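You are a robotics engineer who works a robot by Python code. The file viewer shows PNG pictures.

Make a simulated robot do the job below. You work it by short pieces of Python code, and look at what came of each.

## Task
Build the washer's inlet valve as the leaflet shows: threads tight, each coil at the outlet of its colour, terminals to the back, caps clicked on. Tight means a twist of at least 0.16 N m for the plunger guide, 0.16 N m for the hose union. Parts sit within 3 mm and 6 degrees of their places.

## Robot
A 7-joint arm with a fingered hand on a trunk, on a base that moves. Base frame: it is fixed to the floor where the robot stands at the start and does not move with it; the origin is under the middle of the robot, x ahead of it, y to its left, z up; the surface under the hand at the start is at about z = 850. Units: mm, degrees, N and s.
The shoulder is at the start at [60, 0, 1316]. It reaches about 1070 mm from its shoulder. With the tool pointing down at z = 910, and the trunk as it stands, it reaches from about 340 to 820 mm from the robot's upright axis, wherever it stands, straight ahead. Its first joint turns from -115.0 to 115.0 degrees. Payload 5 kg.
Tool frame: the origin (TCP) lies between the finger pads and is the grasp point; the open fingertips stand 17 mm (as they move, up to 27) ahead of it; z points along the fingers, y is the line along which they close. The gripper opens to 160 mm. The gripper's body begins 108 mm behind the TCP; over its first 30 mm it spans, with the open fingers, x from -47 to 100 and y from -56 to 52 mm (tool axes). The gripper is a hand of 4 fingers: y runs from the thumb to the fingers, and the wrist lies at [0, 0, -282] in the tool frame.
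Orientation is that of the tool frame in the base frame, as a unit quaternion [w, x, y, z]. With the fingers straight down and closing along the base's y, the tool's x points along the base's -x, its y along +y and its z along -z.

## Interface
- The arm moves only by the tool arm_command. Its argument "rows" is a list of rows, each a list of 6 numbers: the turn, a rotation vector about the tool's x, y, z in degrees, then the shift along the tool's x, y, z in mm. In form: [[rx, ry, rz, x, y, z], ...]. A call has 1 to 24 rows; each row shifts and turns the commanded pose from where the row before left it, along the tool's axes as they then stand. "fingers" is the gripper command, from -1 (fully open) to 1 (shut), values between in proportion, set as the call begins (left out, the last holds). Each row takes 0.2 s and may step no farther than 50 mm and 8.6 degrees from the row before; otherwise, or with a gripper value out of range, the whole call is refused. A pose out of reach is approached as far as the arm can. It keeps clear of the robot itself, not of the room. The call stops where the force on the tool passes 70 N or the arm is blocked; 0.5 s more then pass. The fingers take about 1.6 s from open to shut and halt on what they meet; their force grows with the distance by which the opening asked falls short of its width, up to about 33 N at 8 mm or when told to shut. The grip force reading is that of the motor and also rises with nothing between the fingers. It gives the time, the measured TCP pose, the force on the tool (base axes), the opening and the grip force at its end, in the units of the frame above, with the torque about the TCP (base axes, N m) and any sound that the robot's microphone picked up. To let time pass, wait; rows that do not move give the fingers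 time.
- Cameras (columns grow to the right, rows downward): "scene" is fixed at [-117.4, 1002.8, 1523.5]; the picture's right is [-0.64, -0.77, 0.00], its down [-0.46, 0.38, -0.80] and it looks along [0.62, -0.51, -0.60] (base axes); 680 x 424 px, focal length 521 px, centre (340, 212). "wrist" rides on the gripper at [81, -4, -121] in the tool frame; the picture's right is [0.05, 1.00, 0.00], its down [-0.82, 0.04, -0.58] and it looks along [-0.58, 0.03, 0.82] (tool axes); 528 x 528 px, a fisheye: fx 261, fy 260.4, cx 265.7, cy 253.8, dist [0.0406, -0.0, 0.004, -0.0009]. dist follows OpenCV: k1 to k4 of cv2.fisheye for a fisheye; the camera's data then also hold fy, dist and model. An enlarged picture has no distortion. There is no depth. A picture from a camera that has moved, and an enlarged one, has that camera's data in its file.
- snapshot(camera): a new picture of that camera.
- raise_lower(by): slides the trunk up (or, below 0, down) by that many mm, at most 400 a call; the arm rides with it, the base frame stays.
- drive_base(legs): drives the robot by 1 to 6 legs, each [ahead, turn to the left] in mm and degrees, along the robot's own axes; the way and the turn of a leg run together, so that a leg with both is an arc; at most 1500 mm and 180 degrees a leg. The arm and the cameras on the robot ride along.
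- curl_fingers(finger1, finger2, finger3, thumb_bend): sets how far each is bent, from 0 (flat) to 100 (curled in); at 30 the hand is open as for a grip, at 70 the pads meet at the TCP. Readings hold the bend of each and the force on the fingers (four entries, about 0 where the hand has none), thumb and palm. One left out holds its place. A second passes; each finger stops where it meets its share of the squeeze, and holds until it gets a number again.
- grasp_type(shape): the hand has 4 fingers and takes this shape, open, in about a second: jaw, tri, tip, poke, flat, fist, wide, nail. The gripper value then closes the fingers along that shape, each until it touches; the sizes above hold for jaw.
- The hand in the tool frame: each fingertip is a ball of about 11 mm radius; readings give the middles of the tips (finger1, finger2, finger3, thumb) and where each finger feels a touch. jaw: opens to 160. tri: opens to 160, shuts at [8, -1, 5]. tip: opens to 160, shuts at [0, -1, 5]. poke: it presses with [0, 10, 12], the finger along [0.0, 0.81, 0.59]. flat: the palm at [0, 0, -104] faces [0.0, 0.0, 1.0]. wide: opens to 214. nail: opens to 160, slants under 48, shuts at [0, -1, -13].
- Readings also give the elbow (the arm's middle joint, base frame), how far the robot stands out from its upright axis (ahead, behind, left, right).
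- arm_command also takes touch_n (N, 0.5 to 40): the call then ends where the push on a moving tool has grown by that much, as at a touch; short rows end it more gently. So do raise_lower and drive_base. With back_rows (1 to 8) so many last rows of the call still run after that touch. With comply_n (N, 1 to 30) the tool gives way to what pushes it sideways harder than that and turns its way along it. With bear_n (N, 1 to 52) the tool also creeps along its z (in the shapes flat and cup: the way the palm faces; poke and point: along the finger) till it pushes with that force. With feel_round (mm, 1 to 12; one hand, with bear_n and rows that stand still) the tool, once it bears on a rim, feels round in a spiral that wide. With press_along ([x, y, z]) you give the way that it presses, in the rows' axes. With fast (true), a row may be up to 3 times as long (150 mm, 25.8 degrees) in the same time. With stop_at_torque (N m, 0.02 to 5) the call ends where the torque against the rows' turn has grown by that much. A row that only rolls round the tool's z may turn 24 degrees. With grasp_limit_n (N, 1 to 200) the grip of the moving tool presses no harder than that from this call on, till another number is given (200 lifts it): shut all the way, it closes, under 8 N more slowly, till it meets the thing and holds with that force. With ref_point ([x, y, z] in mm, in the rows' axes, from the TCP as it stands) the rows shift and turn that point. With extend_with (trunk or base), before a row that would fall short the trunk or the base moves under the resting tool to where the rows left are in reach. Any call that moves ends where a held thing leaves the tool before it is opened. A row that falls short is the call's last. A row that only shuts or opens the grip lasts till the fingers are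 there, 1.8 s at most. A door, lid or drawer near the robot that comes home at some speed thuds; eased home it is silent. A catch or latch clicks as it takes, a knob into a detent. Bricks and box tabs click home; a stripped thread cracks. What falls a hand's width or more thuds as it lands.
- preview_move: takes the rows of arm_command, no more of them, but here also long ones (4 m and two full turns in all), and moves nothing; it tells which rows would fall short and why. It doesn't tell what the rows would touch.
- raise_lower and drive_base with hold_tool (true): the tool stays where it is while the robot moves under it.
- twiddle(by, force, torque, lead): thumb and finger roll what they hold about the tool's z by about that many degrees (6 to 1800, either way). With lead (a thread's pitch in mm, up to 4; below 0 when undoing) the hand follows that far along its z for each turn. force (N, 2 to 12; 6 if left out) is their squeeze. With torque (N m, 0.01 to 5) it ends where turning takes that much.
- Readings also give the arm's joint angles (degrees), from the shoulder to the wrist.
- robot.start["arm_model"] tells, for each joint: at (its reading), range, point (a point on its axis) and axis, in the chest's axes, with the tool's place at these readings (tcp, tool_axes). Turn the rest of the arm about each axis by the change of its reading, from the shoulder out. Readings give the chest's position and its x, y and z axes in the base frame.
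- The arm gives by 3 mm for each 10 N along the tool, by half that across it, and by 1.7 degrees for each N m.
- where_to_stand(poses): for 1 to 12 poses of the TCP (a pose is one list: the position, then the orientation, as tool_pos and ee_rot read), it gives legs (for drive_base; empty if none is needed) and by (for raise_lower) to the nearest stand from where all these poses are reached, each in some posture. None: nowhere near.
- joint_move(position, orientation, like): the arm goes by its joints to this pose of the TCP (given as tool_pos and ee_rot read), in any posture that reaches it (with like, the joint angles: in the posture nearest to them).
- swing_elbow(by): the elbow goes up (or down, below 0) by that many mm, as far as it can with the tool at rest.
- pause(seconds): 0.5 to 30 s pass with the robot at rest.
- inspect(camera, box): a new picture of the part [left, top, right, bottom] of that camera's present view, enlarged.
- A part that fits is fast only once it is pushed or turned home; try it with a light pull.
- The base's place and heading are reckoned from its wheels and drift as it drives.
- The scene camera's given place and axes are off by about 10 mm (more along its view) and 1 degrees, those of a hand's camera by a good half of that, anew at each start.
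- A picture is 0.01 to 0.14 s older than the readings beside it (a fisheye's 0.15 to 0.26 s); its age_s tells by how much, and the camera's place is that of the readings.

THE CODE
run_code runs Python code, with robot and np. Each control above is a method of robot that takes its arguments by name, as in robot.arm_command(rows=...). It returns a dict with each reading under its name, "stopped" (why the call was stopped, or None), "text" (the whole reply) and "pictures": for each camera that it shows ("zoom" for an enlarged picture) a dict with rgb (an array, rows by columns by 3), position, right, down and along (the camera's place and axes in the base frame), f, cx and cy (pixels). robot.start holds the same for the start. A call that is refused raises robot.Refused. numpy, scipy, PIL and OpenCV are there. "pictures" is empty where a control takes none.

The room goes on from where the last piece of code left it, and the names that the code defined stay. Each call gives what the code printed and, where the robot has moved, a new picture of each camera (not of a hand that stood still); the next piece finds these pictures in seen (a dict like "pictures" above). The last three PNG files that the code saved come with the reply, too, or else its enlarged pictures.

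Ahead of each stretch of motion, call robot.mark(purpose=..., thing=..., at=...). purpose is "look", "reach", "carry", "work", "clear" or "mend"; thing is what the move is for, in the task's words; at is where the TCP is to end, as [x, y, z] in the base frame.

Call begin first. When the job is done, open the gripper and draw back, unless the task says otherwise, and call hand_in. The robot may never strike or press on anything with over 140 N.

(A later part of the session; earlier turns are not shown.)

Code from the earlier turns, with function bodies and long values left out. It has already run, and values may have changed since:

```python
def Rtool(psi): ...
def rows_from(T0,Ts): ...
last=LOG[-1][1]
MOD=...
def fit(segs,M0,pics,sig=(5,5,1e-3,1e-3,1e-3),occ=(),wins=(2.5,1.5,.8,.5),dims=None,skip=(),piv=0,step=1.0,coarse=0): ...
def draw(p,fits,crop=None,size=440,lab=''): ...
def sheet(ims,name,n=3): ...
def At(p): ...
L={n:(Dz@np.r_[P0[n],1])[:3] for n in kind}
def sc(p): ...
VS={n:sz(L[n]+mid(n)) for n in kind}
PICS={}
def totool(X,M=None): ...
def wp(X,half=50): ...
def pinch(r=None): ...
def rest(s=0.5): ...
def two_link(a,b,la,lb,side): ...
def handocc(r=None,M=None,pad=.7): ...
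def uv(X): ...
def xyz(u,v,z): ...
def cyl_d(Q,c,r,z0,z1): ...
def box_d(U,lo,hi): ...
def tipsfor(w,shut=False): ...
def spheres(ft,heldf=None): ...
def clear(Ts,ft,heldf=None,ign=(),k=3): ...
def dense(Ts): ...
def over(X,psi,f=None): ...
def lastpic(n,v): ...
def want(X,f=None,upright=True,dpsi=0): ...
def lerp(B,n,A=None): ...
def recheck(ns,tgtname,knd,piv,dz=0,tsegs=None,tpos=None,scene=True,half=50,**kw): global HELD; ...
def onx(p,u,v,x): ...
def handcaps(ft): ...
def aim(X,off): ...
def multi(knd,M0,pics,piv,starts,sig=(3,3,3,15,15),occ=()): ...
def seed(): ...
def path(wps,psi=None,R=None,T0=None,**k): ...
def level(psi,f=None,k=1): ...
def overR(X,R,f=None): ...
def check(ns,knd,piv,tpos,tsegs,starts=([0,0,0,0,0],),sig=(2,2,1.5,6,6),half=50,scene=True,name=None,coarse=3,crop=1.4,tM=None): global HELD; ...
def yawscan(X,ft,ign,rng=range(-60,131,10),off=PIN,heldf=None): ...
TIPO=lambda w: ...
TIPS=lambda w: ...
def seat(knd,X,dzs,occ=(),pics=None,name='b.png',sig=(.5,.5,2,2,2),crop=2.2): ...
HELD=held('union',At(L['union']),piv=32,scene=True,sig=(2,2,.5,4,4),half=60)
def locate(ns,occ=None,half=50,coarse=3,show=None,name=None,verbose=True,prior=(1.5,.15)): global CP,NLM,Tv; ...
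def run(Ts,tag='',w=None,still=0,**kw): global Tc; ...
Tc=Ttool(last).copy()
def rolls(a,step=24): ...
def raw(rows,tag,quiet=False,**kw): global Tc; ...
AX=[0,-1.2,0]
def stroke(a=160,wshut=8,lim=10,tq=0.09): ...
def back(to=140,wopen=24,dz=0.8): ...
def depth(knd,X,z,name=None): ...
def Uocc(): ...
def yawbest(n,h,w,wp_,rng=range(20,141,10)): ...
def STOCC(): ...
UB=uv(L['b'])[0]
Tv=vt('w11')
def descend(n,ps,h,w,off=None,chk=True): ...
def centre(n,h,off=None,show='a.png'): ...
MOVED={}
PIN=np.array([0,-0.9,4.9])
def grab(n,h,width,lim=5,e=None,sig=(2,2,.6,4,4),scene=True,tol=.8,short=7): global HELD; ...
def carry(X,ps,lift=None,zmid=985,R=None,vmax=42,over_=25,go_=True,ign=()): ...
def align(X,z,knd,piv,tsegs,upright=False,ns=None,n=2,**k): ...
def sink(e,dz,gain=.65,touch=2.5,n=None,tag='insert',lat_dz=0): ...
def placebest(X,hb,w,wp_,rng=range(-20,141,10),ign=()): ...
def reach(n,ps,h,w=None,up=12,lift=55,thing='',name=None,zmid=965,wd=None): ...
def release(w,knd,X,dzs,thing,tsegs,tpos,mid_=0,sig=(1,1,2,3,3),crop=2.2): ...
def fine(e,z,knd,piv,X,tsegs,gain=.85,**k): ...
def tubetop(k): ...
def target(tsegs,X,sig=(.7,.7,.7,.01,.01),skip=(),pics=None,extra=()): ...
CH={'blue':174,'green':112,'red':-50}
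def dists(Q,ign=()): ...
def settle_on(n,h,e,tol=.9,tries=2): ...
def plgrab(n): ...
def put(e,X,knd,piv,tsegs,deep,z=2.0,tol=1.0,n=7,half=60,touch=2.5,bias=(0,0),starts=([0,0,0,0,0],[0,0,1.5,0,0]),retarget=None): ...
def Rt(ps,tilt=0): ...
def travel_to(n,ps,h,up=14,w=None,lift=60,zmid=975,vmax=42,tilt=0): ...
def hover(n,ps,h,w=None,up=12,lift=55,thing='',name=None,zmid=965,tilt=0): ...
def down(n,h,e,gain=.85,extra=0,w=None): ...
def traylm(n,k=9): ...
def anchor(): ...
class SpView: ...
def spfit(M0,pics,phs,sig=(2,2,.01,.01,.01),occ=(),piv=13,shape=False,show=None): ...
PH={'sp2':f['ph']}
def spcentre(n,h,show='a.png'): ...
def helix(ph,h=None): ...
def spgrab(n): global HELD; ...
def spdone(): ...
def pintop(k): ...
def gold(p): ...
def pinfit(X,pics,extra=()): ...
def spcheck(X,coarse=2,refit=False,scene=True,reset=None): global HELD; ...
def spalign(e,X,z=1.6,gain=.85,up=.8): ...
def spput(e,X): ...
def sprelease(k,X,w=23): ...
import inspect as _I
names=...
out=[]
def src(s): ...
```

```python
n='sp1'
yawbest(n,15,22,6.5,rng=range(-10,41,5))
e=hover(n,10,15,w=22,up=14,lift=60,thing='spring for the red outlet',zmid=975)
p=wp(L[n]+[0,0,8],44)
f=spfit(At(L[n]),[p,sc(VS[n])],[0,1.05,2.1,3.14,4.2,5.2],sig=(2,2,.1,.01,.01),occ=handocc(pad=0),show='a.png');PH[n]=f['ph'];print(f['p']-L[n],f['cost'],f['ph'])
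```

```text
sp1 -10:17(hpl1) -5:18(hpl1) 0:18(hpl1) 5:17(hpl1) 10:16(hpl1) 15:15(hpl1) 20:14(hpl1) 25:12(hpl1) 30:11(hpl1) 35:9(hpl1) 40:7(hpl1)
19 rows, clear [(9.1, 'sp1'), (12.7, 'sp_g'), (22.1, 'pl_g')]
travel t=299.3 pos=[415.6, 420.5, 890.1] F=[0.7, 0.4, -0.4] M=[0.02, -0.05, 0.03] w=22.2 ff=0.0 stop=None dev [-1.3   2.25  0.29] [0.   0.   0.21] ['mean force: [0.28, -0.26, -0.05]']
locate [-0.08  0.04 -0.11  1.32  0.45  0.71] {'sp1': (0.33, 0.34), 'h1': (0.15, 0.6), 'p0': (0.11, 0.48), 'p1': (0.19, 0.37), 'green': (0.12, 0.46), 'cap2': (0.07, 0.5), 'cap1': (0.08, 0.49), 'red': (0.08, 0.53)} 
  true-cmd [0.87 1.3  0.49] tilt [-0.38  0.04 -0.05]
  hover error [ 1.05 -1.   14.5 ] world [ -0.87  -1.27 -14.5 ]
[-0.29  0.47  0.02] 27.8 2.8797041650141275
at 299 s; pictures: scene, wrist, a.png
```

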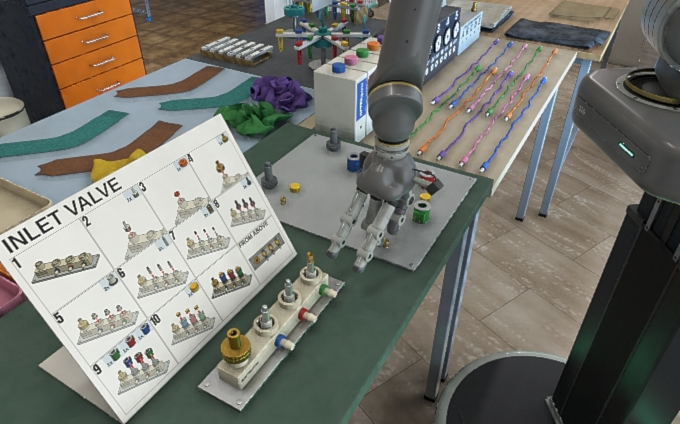

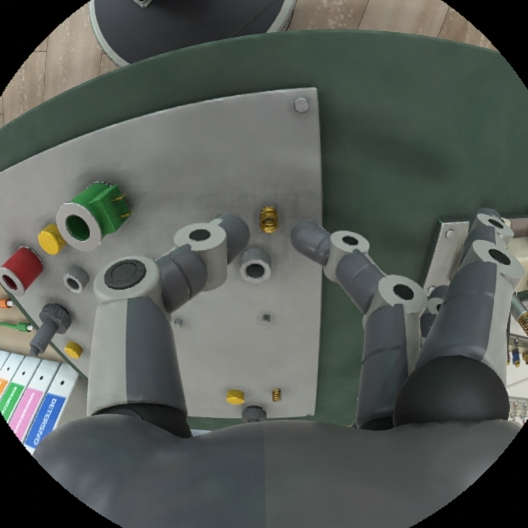

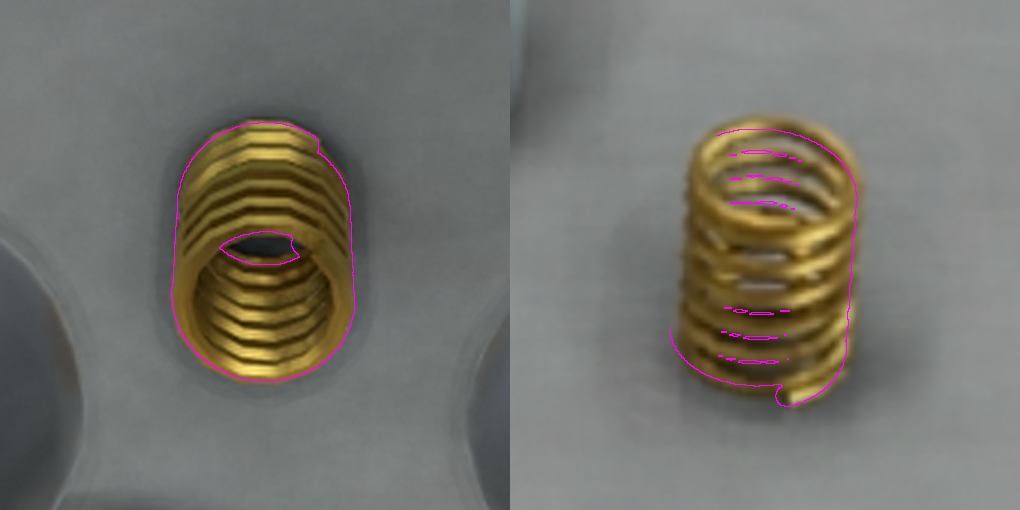

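```python
def spdown(n,h,e,extra=0.3,gain=.85):
    d=Tv[:3,:3]@e;A=Tc.copy();A[:2,3]+=gain*d[:2];A[2,3]+=min(0,d[2]+6);B=A.copy();B[2,3]=Tc[2,3]+d[2]+extra
    r=run(lerp(A,2)+lerp(B,2,A),'down',still=4);return spcentre(n,h)
MOVED[n]=f['p'].copy()
e=totool(MOVED[n]+[0,0,15],Tv)-PIN
e=spdown(n,15,e)
```

```text
down t=301.0 pos=[415.2, 419.9, 875.7] F=[-0.1, 0.8, 1.0] M=[0.0, 0.01, 0.01] w=22.2 ff=0.1 stop=None dev [-0.72  2.33  0.07] [0.   0.   0.21] ['mean force: [-0.04, -0.16, 0.27]']
  landmarks 7 map error [-0.22  0.54  0.02] 2.9 grasp point minus pinch [0.75 0.11 0.45] pinch [-0.05 -0.9   5.5 ]
at 301 s; pictures: scene, wrist, a.png
```

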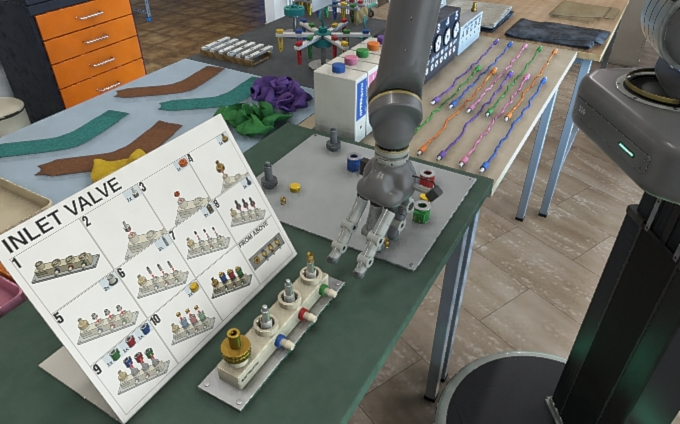

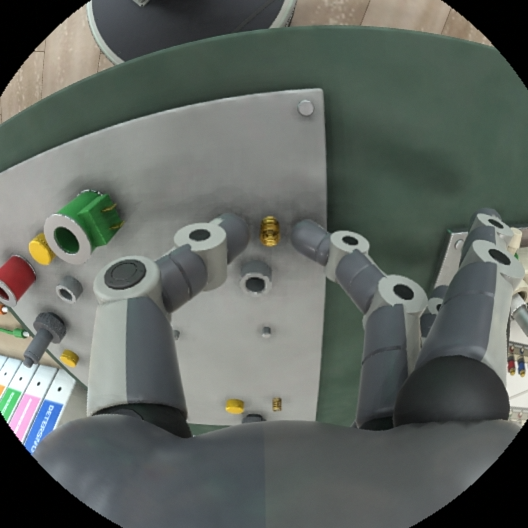

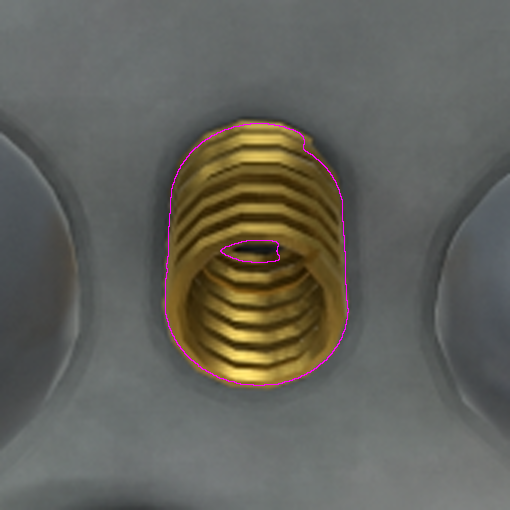

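```python
raw([[0,0,0,0.6,0,0.4]],'centre')
spgrab(n)
```

```text
centre t=301.3 pos=[415.2, 420.0, 875.8] F=[0.8, 0.1, 0.5] M=[-0.01, -0.02, 0.03] w=22.2 ff=0.0 stop=None psi 10.2 j7 -49.7 [0.1, 0.0, 0.0] []
close t=303.2 pos=[415.2, 419.9, 875.7] F=[-0.6, 0.4, 0.3] M=[-0.04, 0.0, -0.01] w=9.2 ff=3.9 stop=None dev [-0.13  2.44  0.47] [0.   0.   0.21] ['mean force: [-0.04, 0.02, -0.08]']
   [[30.0, 109.3, -3.5], [0.1, 13.7, 6.6], [-29.7, 115.1, -7.5], [0.7, -17.2, 4.5]] [0.0, 2.5, 0.0, 0.0, 2.5, 0.1] [None, [0.8, 4.4, 6.3], None, [-0.7, -6.3, 4.1]]
spring cost 0.8 bottom in tool [ 1.06 -1.47 20.29] axis in tool [-3.4  0.6] lean [3.24 1.58]
at 303 s; pictures: scene, wrist, b.png
```

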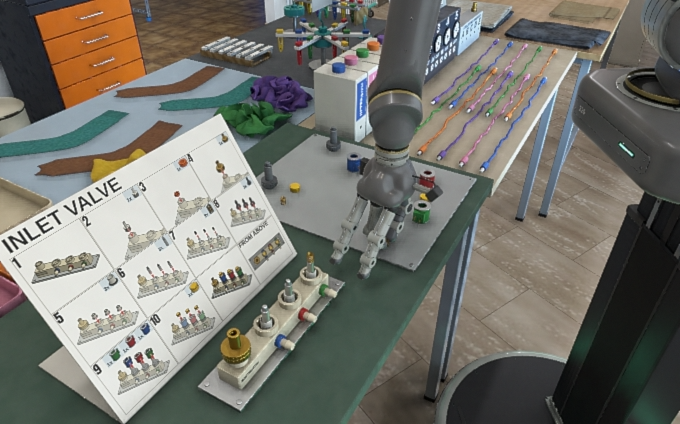

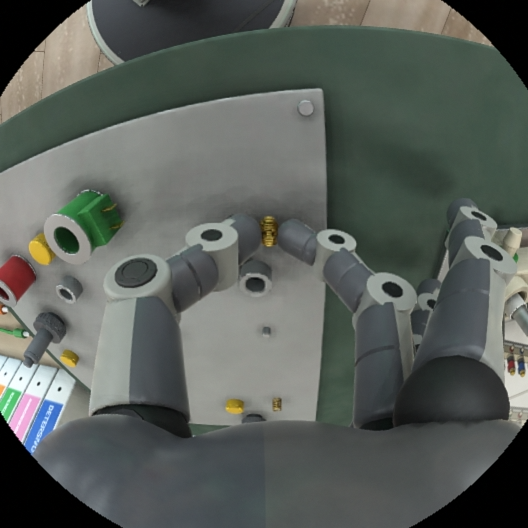

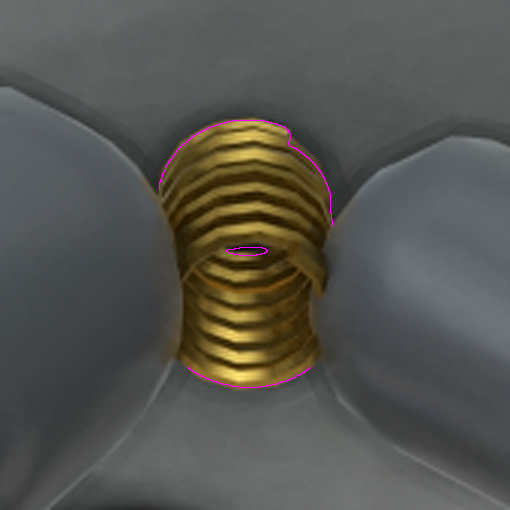

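```python
k='r'
here=Tc[:3,3].copy();Rf=Rtool(125);tgt=overR(pintop(k)+[0,0,7],Rf)
wps=[here*[1,1,0]+[0,0,965],xyz(uv(L['g'])[0]-12,uv(L['g'])[1]-40,tgt[2]+30),tgt+[0,0,30],tgt]
Ts=path(wps,R=Rf,rad=45,vmax=32,acc=11)
c=clear(dense(Ts)[2:],last['fingertips'],HELD,('table',),5);print(len(Ts),c)
print(np.round([M[:3,3] for M in Ts],0))
```

```text
19 [(6.9, 'pl_r'), (21.3, 'hpl1'), (26.4, 'sp_g'), (32.7, 'body'), (33.6, 'dia_r')]
[[417. 419. 882.]
 [417. 419. 894.]
 [417. 419. 915.]
 [417. 420. 936.]
 [417. 429. 956.]
 [416. 447. 969.]
 [415. 468. 974.]
 [415. 489. 978.]
 [414. 511. 982.]
 [413. 532. 986.]
 [411. 554. 990.]
 [407. 575. 992.]
 [403. 597. 993.]
 [398. 618. 993.]
 [392. 639. 993.]
 [387. 660. 989.]
 [385. 668. 977.]
 [385. 668. 967.]
 [385. 668. 963.]]
at 303 s; pictures: none, as the robot has not moved
```

```python
robot.mark(purpose='carry',thing='spring for the red outlet',at=overR(pintop(k)-[0,0,7],Rf).tolist())
r=run(Ts,'carry',still=4)
e,XT=spcheck(pintop(k),4,True)
```

```text
carry t=307.9 pos=[383.1, 669.4, 961.5] F=[0.0, 0.7, 0.4] M=[-0.03, -0.01, 0.03] w=9.2 ff=3.4 stop=None dev [-1.56  0.98 -1.44] [-0.1   0.05 -0.18] ['mean force: [-0.04, -0.04, -0.21]']
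locate [-0.08 -0.02 -0.02 -0.21  0.66 -0.77] {'g': (0.03, 0.85), 'r': (0.05, 0.69), 'b': (0.07, 0.7), 'inlet': (0.06, 0.78)} 
  true-cmd [-2.52 -0.47 -1.51] tilt [ 0.23 -0.26 -0.18]
spring cost 18.1 bottom in tool [ 1.02 -1.33 20.04] axis in tool [-1.2  -1.82] lean [0.54 1.8 ]
  pin [0.25 0.38 1.24] [0.57, 0.53] [-0.16  0.13]
  bottom minus pin top [-2.82 -0.83  4.5 ] [0.1, 13.7, 6.6] [0.7, -17.2, 4.5]
at 308 s; pictures: scene, wrist, b.png, a.png
```

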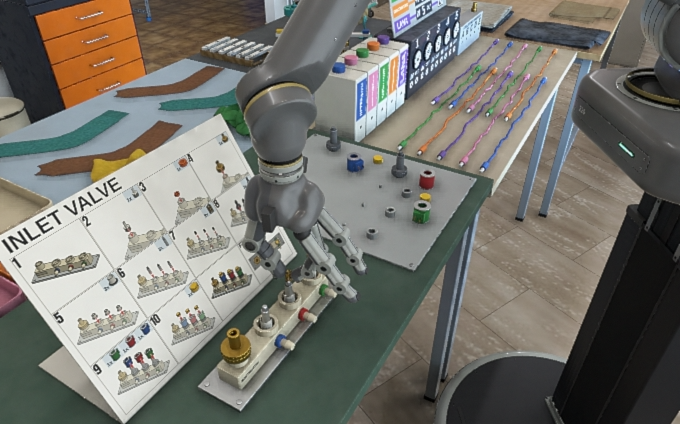

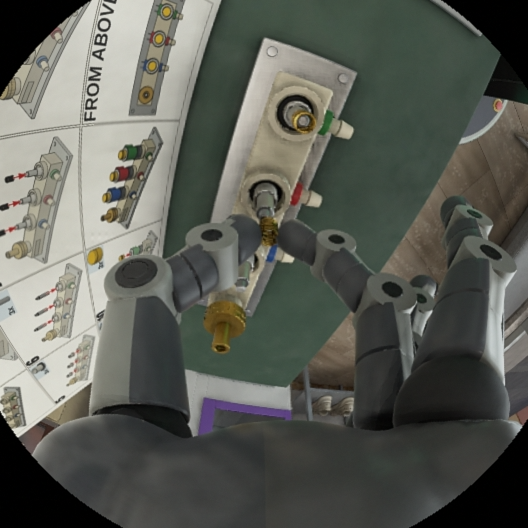

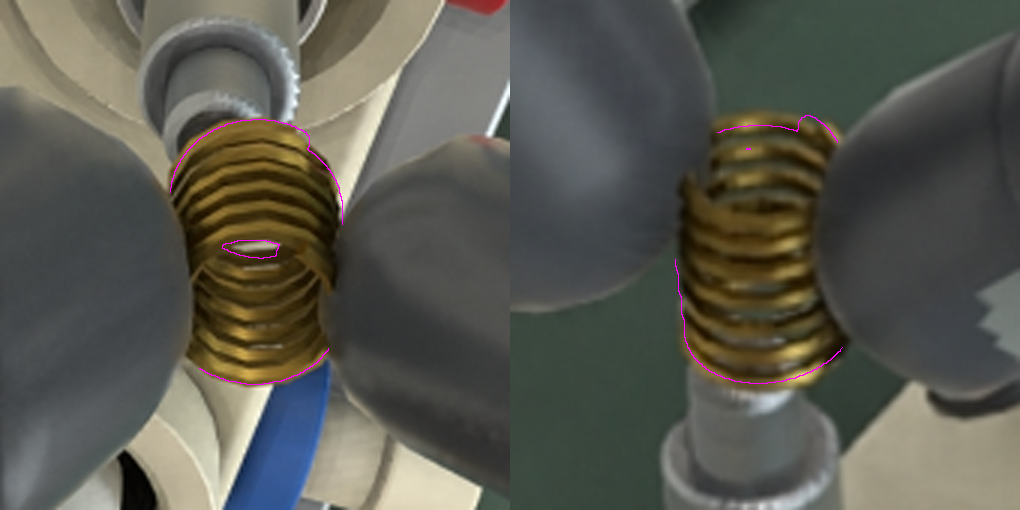

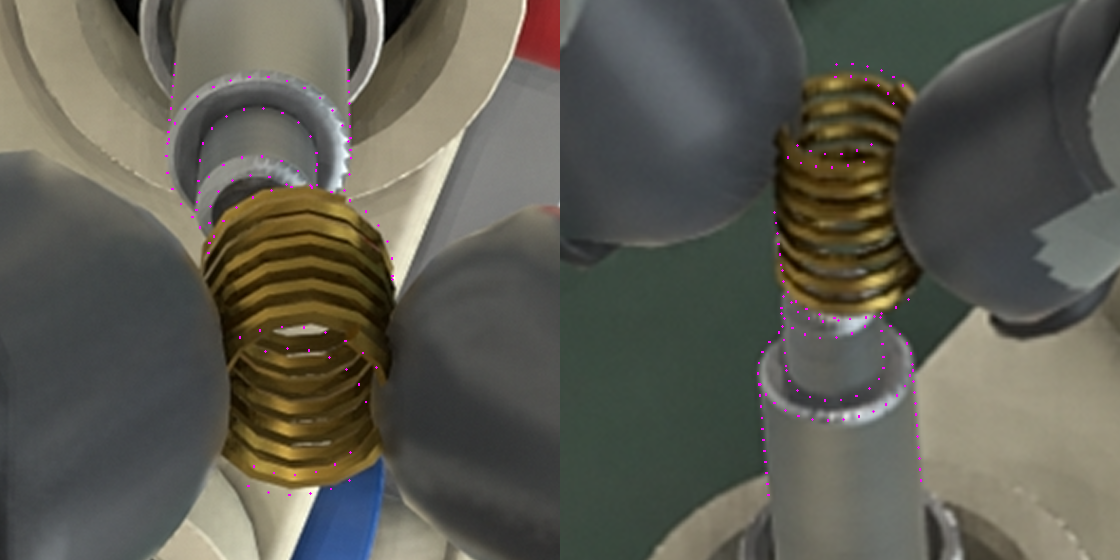

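```python
e=spalign(e,XT)
```

```text
align t=309.2 pos=[386.2, 669.3, 957.7] F=[0.1, -0.6, 0.2] M=[0.0, -0.02, 0.03] w=9.2 ff=3.9 stop=None dev [-0.68  0.68 -2.31] [-0.36  0.26 -0.28] ['mean force: [-0.03, 0.3, -0.03]']
locate [-0.12 -0.01  0.01 -0.66  0.41 -0.1 ] {'g': (0.06, 0.81), 'r': (0.07, 0.67), 'b': (0.08, 0.7), 'inlet': (0.12, 0.69)} 
  true-cmd [-2.09 -0.78 -1.7 ] tilt [ 1.34 -0.43 -0.23]
spring cost 13.5 bottom in tool [ 1.   -1.33 20.08] axis in tool [-1.54 -1.64] lean [0.04 0.86]
  bottom minus pin top [-0.11 -0.55  1.35] [0.1, 13.7, 6.6] [0.7, -17.2, 4.5]
at 309 s; pictures: scene, wrist, b.png, a.png
```

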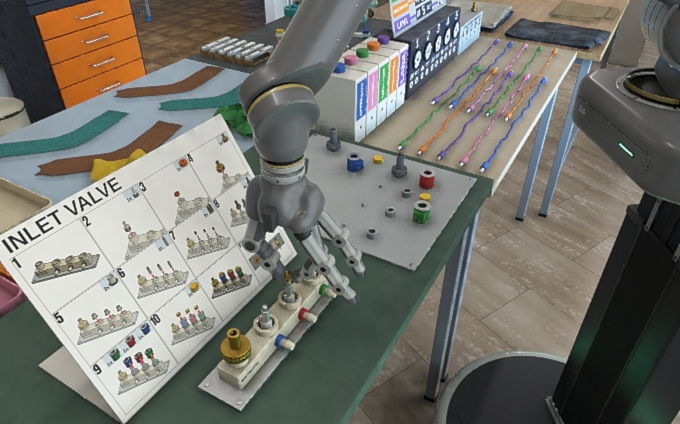

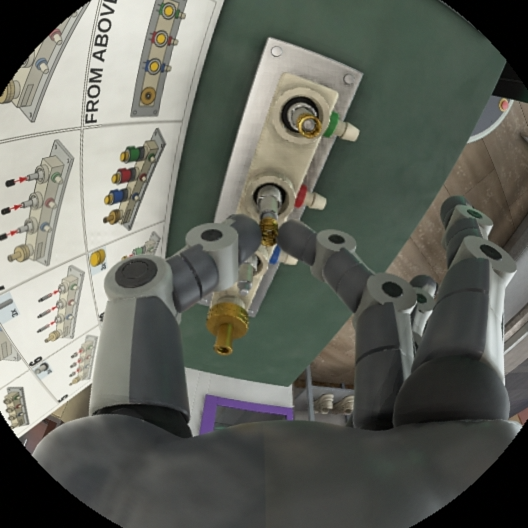

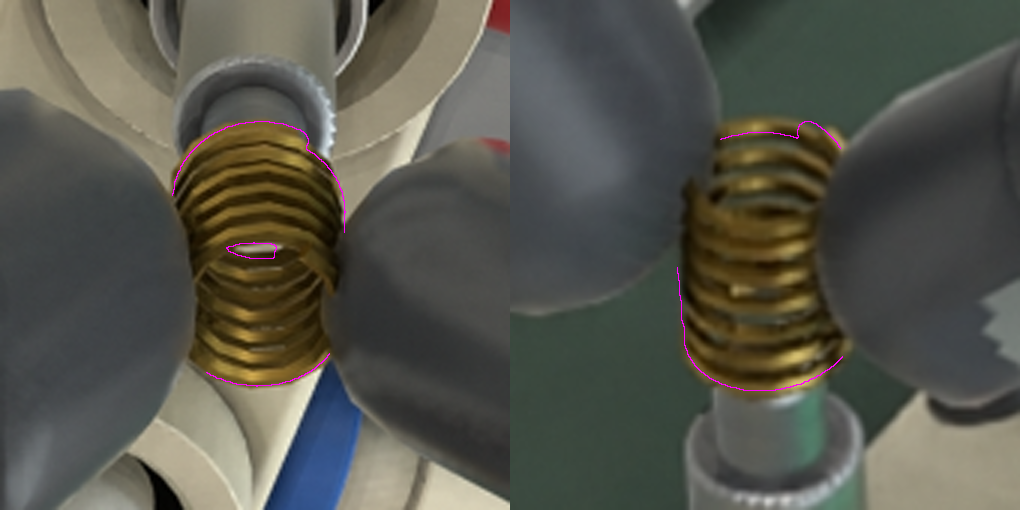

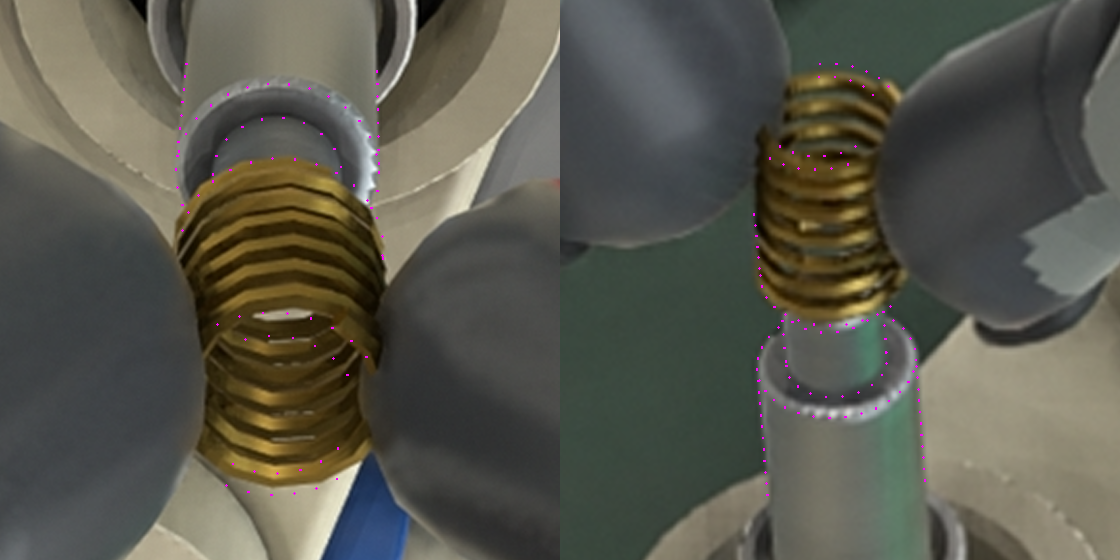

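```python
e=spput(e,XT)
```

```text
insert t=310.6 pos=[386.7, 669.3, 950.5] F=[0.0, 0.2, 0.2] M=[0.01, -0.01, -0.02] w=9.2 ff=3.6 stop=None dev [-0.25  0.35 -0.96] [-0.36  0.26 -0.28] []
rest t=311.2 pos=[386.5, 669.3, 950.5] F=[0.3, -0.1, 0.4] M=[0.01, -0.01, -0.02] w=9.2 ff=3.6 stop=None
locate [-0.01 -0.01 -0.01  0.18  0.74  0.38] {'g': (0.01, 0.8), 'r': (0.02, 0.62), 'b': (0.01, 0.7), 'inlet': (0.02, 0.64)} 
  true-cmd [-1.32 -1.05 -0.34] tilt [ 1.34 -0.52 -0.24]
spring cost 12.8 bottom in tool [ 0.82 -1.4  19.97] axis in tool [-0.17 -0.68] lean [-0.06 -0.81]
  bottom minus pin top [ 0.71 -0.3  -5.72] [0.1, 13.7, 6.6] [0.7, -17.2, 4.5]
at 311 s; pictures: scene, wrist, b.png, a.png
```

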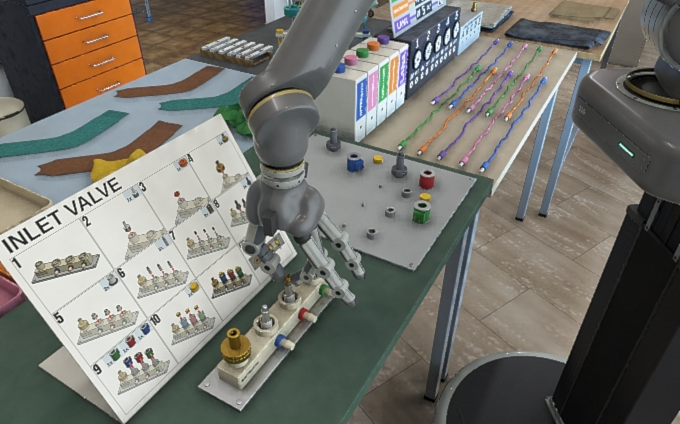

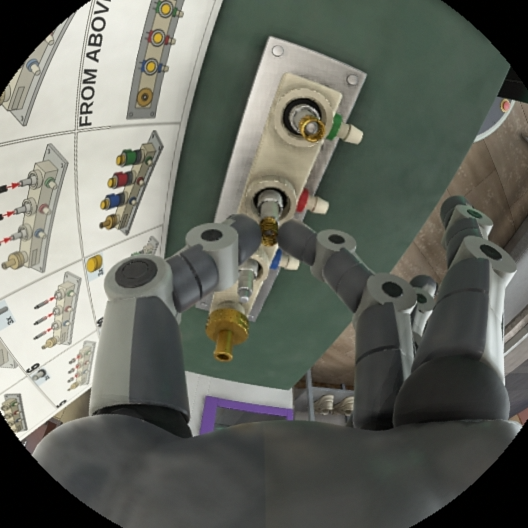

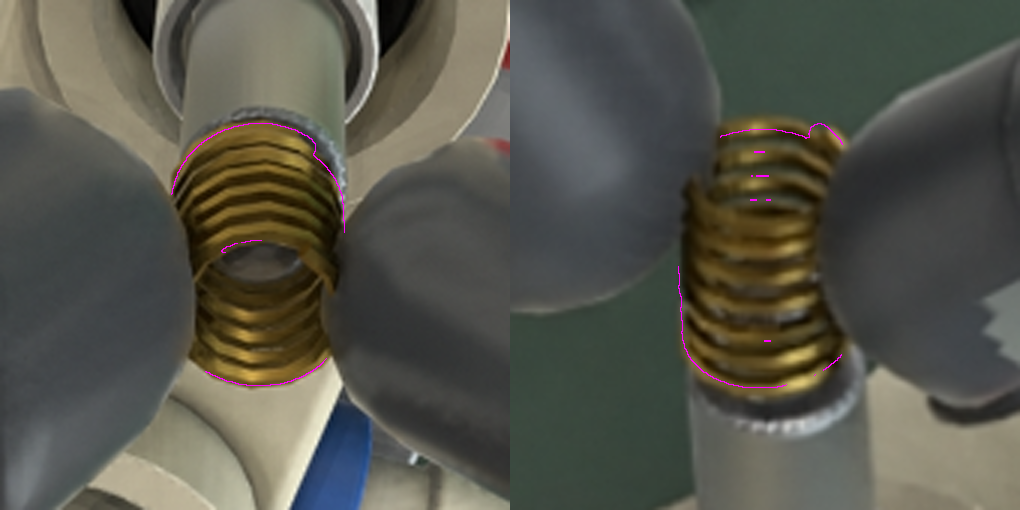

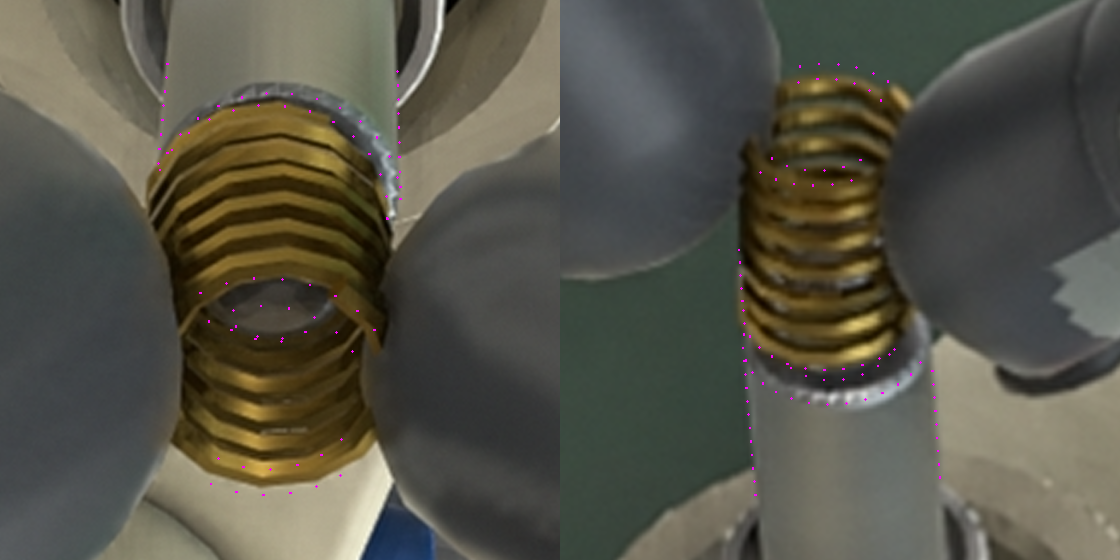

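```python
sprelease(k,XT)
yawbest('sp3',15,22,6.5,rng=range(100,136,5))
```

```text
open t=312.7 pos=[386.5, 669.3, 950.6] F=[0.2, -0.3, -0.4] M=[0.03, -0.03, 0.02] w=22.6 ff=0.0 stop=None dev [-0.45  0.35 -0.86] [-0.36  0.26 -0.28] ['mean force: [0.03, -0.06, -0.19]']
spring seat [-0.13  0.48 -7.13] lean [ 3.21 -2.7 ] 23.0
sp3 100:7(g1) 105:11(g1) 110:16(g1) 115:20(g1) 120:25(g1) 125:26(peg0) 130:30(peg0) 135:32(g1)
at 313 s; pictures: scene, wrist, a.png
```

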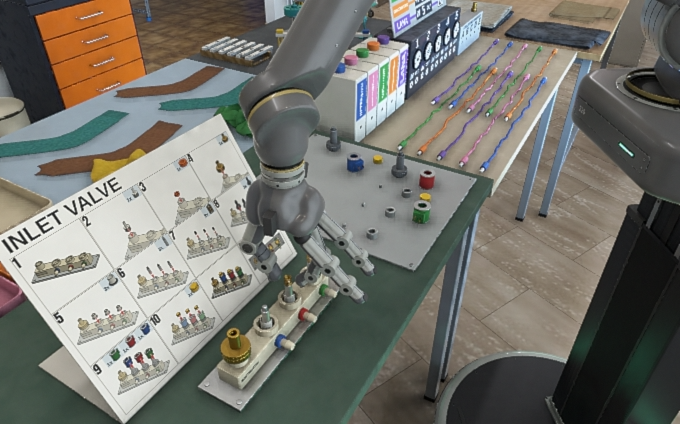

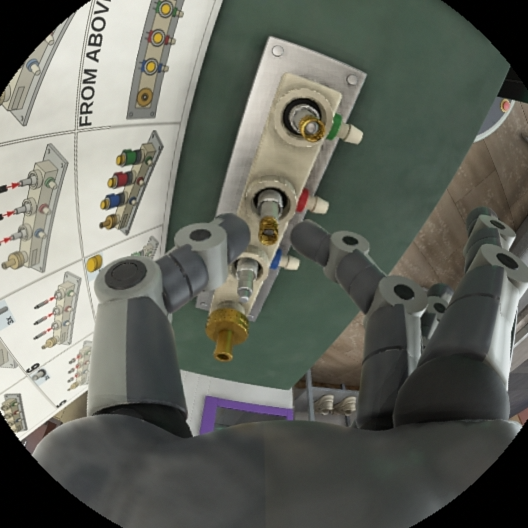

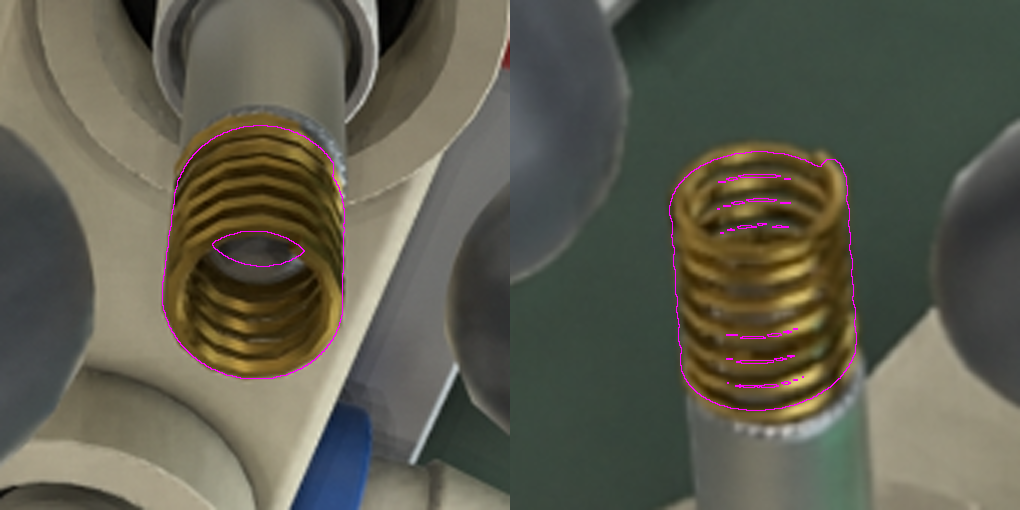

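```python
n='sp3'
Ts,c=travel_to(n,115,15,up=14,w=22,lift=60,zmid=985)
pv=robot.preview_move(rows=rows_from(Tc,Ts));print(pv['text'][:500])
print(np.round([M[:3,3] for M in Ts],0))
```

```text
16 rows, clear [(9.1, 'sp3'), (15.8, 'sp_r'), (25.1, 'pl_r')]
every row is in reach
fingertips at the last pose, as now bent (base frame): [[562.0, 411.0, 904.0], [642.0, 482.0, 883.0], [538.0, 466.0, 902.0], [684.0, 501.0, 885.0]]
[[ 386.  668.  960.]
 [ 386.  668.  980.]
 [ 392.  654. 1005.]
 [ 409.  615. 1005.]
 [ 426.  577. 1000.]
 [ 443.  539.  995.]
 [ 460.  501.  991.]
 [ 484.  468.  986.]
 [ 525.  463.  981.]
 [ 566.  471.  978.]
 [ 607.  479.  975.]
 [ 647.  486.  966.]
 [ 663.  489.  937.]
 [ 663.  489.  911.]
 [ 663.  489.  896.]
 [ 663.  489.  890.]]
at 313 s; pictures: scene, wrist
```

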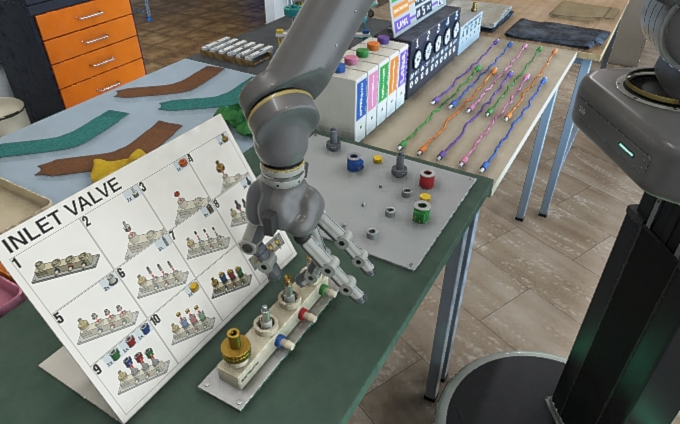

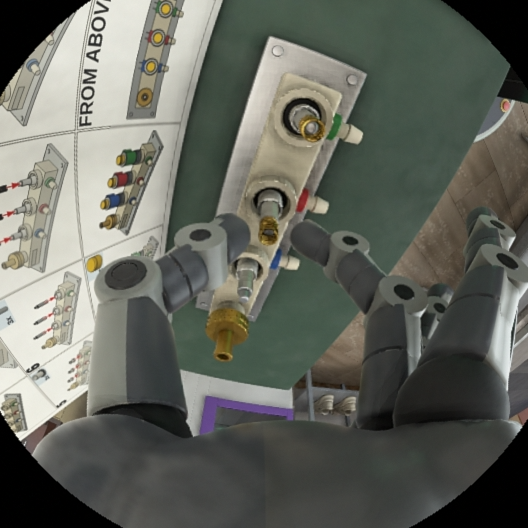

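```python
e=hover(n,115,15,w=22,up=14,lift=60,thing='spring for the blue outlet',zmid=985)
p=wp(L[n]+[0,0,8],44)
f=spfit(At(L[n]),[p],[0,1.05,2.1,3.14,4.2,5.2],sig=(2,2,.1,.01,.01),occ=handocc(pad=0),show='a.png');PH[n]=f['ph'];print(f['p']-L[n],f['cost'],f['ph'])
```

```text
16 rows, clear [(9.1, 'sp3'), (15.8, 'sp_r'), (25.1, 'pl_r')]
travel t=316.8 pos=[661.7, 491.2, 888.3] F=[-0.2, 0.3, -0.3] M=[-0.03, -0.01, -0.06] w=22.7 ff=0.0 stop=None dev [-1.32  1.73 -1.51] [-0.23  0.28 -0.25] ['mean force: [0.09, 0.13, -0.35]']
locate [ 0.15  0.02 -0.04 -0.02 -1.64  0.03] {'sp3': (0.2, 0.32), 'cap1': (0.03, 0.85), 'g1': (0.02, 0.71), 'p0': (0.11, 0.45), 'p1': (0.09, 0.43)} 
  true-cmd [-1.1  -0.27 -0.95] tilt [ 0.27  0.03 -0.25]
  hover error [ 0.29 -1.09 13.06] world [  1.1    0.25 -13.06]
[ 1.83 -1.17  0.  ] 3.4 0.07157890726537854
at 317 s; pictures: scene, wrist, a.png
```

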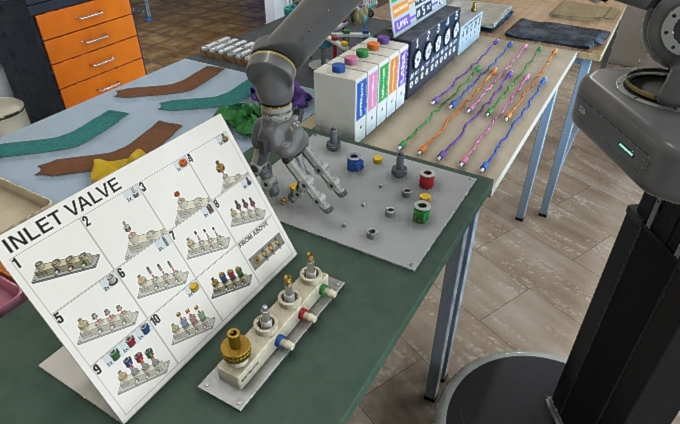

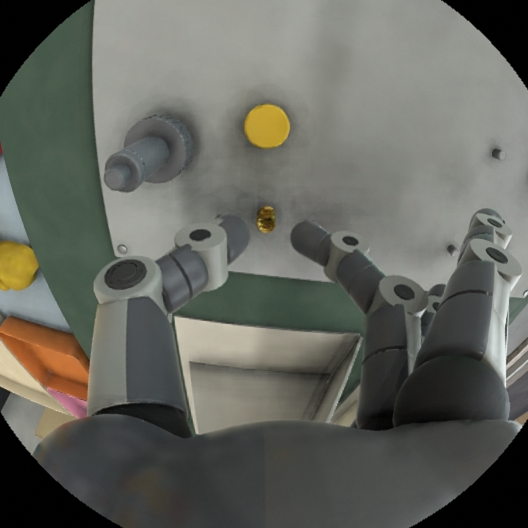

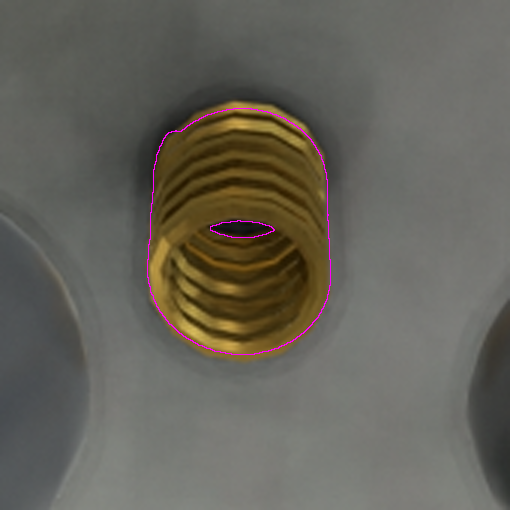

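```python
MOVED[n]=f['p'].copy()
e=spcentre(n,15)
pg=wp(L['g1']+[0,0,30],70);pc=wp(L['cap1']+[0,0,6],44)
fg=fit(MOD['g'],At(L['g1']),[pg],sig=(2,2,.01,.01,.01),occ=handocc());fc=fit(MOD['cap'],At(L['cap1']),[pc],sig=(2,2,.01,.01,.01),occ=handocc())
print(fg['x'],fg['q'],fc['x'],fc['q'])
sheet([draw(pg,fg,size=528),draw(pc,fc,size=528)],'b.png')
```

```text
landmarks 4 map error [ 1.93 -1.23  0.  ] 2.7 grasp point minus pinch [ 2.21 -2.31 12.97] pinch [ 0.1 -1.1  4.9]
[-0.03  0.01  0.    0.    0.  ] [0.64] [0.02 0.03 0.   0.   0.  ] [0.87]
at 317 s; pictures: a.png, b.png
```

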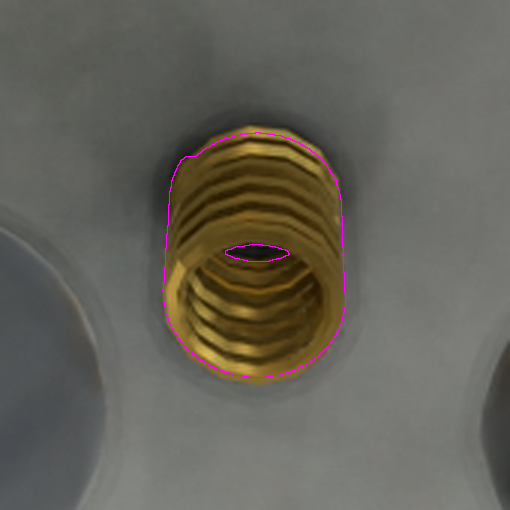

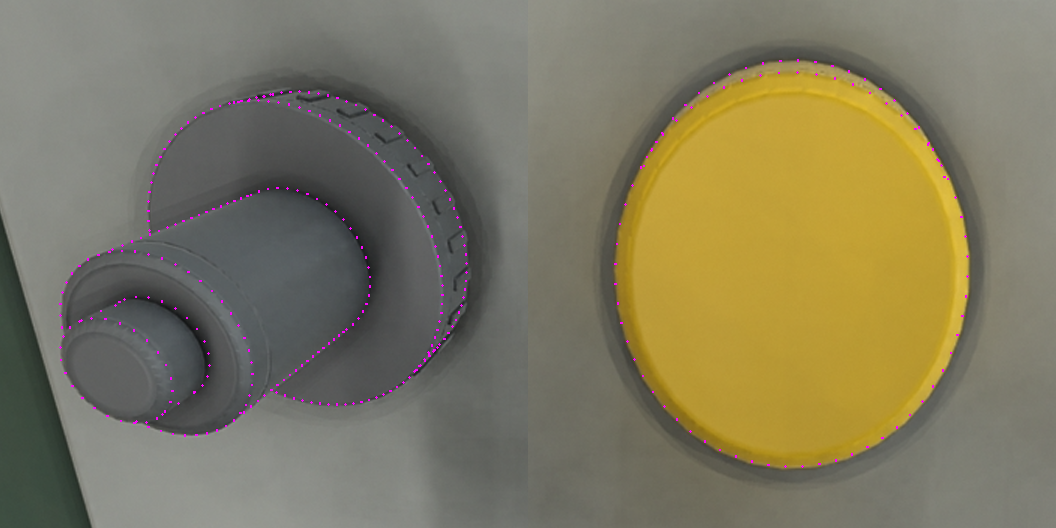

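```python
e=spdown(n,15,e,extra=0.0,gain=.9)
```

```text
down t=318.5 pos=[664.5, 491.0, 875.4] F=[1.3, -0.9, -0.6] M=[0.02, -0.02, -0.05] w=22.7 ff=0.1 stop=None dev [-1.23  2.44 -1.44] [-0.23  0.28 -0.25] ['mean force: [0.55, 0.14, 0.14]']
  landmarks 4 map error [ 1.85 -1.17  0.  ] 3.3 grasp point minus pinch [0.32 0.61 0.13] pinch [ 0.1 -1.1  4.9]
at 319 s; pictures: scene, wrist, a.png
```

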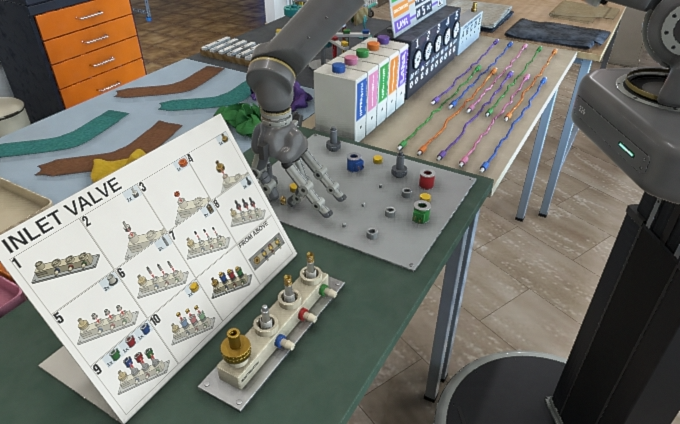

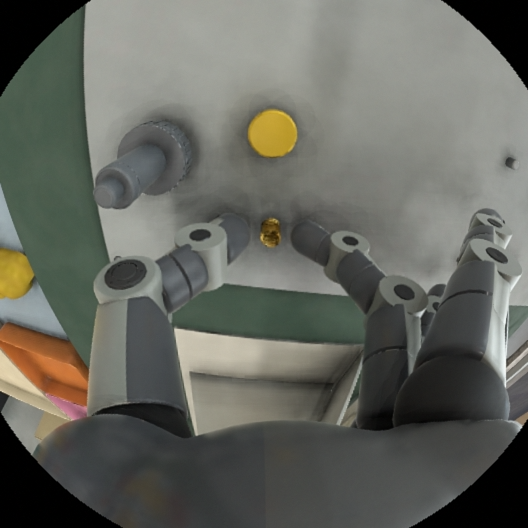

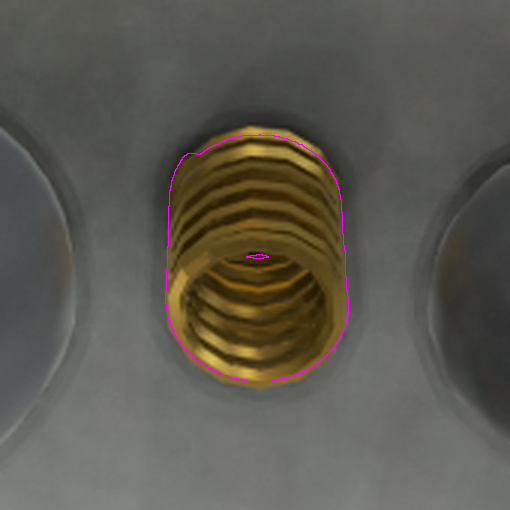

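```python
spgrab(n)
k='b'
here=Tc[:3,3].copy();Rf=Rtool(125);tgt=overR(pintop(k)+[0,0,7],Rf)
wps=[here*[1,1,0]+[0,0,955],xyz(UB+15,270,tgt[2]+25),tgt+[0,0,30],tgt]
Ts=path(wps,R=Rf,rad=50,vmax=38,acc=11)
c=clear(dense(Ts)[2:],last['fingertips'],HELD,('table',),5);print(len(Ts),c)
```

```text
close t=320.4 pos=[664.6, 491.0, 875.4] F=[-0.1, 0.8, 0.6] M=[-0.01, -0.02, -0.02] w=9.6 ff=3.4 stop=None dev [-1.13  2.44 -1.44] [-0.23  0.28 -0.25] ['mean force: [0.06, 0.01, 0.09]']
   [[30.2, 109.3, -3.5], [0.0, 14.1, 6.2], [-30.4, 110.9, -4.4], [-0.1, -16.7, 4.5]] [0.1, 2.6, 0.0, 0.0, 2.7, 0.0] [None, [0.0, 5.7, 6.0], None, [-0.3, -6.1, 3.4]]
spring cost 1.4 bottom in tool [ 1.25 -1.79 19.84] axis in tool [-7.81  3.15] lean [-6.    5.65]
19 [(6.5, 'pl_b'), (23.7, 'sp_g'), (24.9, 'sp_r'), (27.9, 'g1'), (33.1, 'dia_b')]
at 320 s; pictures: scene, wrist, b.png
```

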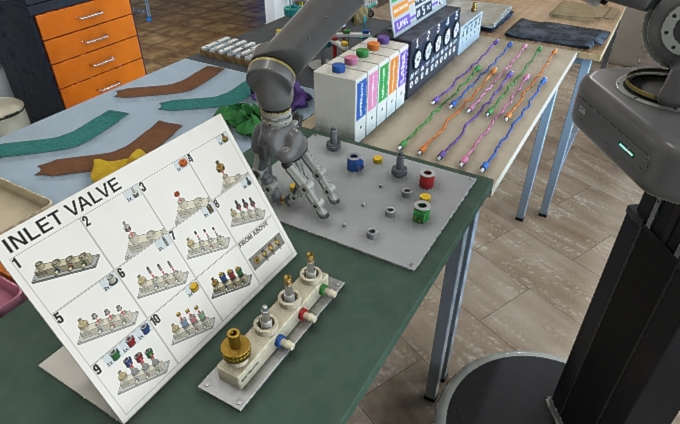

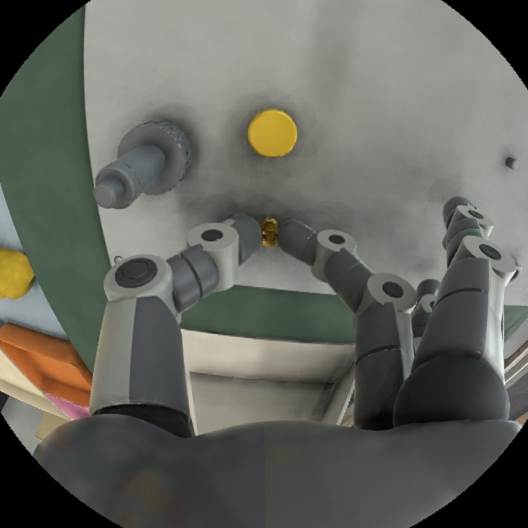

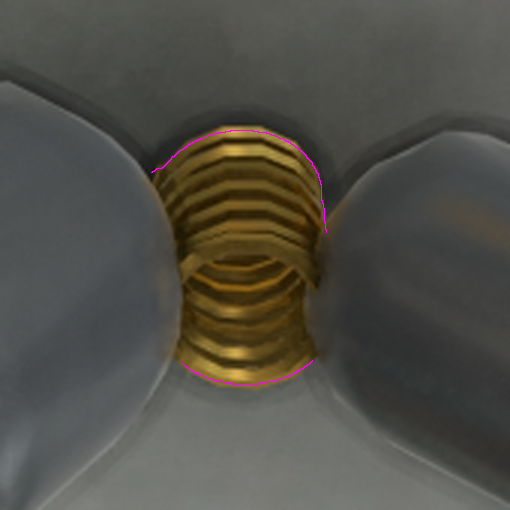

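```python
robot.mark(purpose='carry',thing='spring for the blue outlet',at=overR(pintop(k)-[0,0,7],Rf).tolist())
r=run(Ts,'carry',still=4)
e,XT=spcheck(pintop(k),4,True,reset=[0,1.05,2.1,3.14,4.2,5.2])
```

```text
carry t=325.1 pos=[362.0, 730.7, 961.8] F=[0.7, -0.8, -0.6] M=[-0.02, 0.0, -0.01] w=9.6 ff=3.4 stop=None dev [-0.01  1.14 -0.7 ] [ 0.1  -0.05 -0.18] ['mean force: [0.21, 0.29, -0.25]']
locate [-0.03 -0.01  0.02 -0.34  0.19  0.39] {'g': (0.03, 0.72), 'r': (0.05, 0.81), 'b': (0.03, 0.68)} 
  true-cmd [0.07 0.29 0.34] tilt [ 0.46 -0.17 -0.07]
spring cost 43.1 bottom in tool [ 1.   -1.78 19.43] axis in tool [-4.91  3.62] lean [-5.94  1.5 ]
  pin [ 0.15 -1.42  0.36] [0.38, 0.52] [ 0.35 -0.08]
  bottom minus pin top [-0.18  2.07  7.39] [0.0, 14.1, 6.2] [-0.1, -16.7, 4.5]
at 325 s; pictures: scene, wrist, b.png, a.png
```

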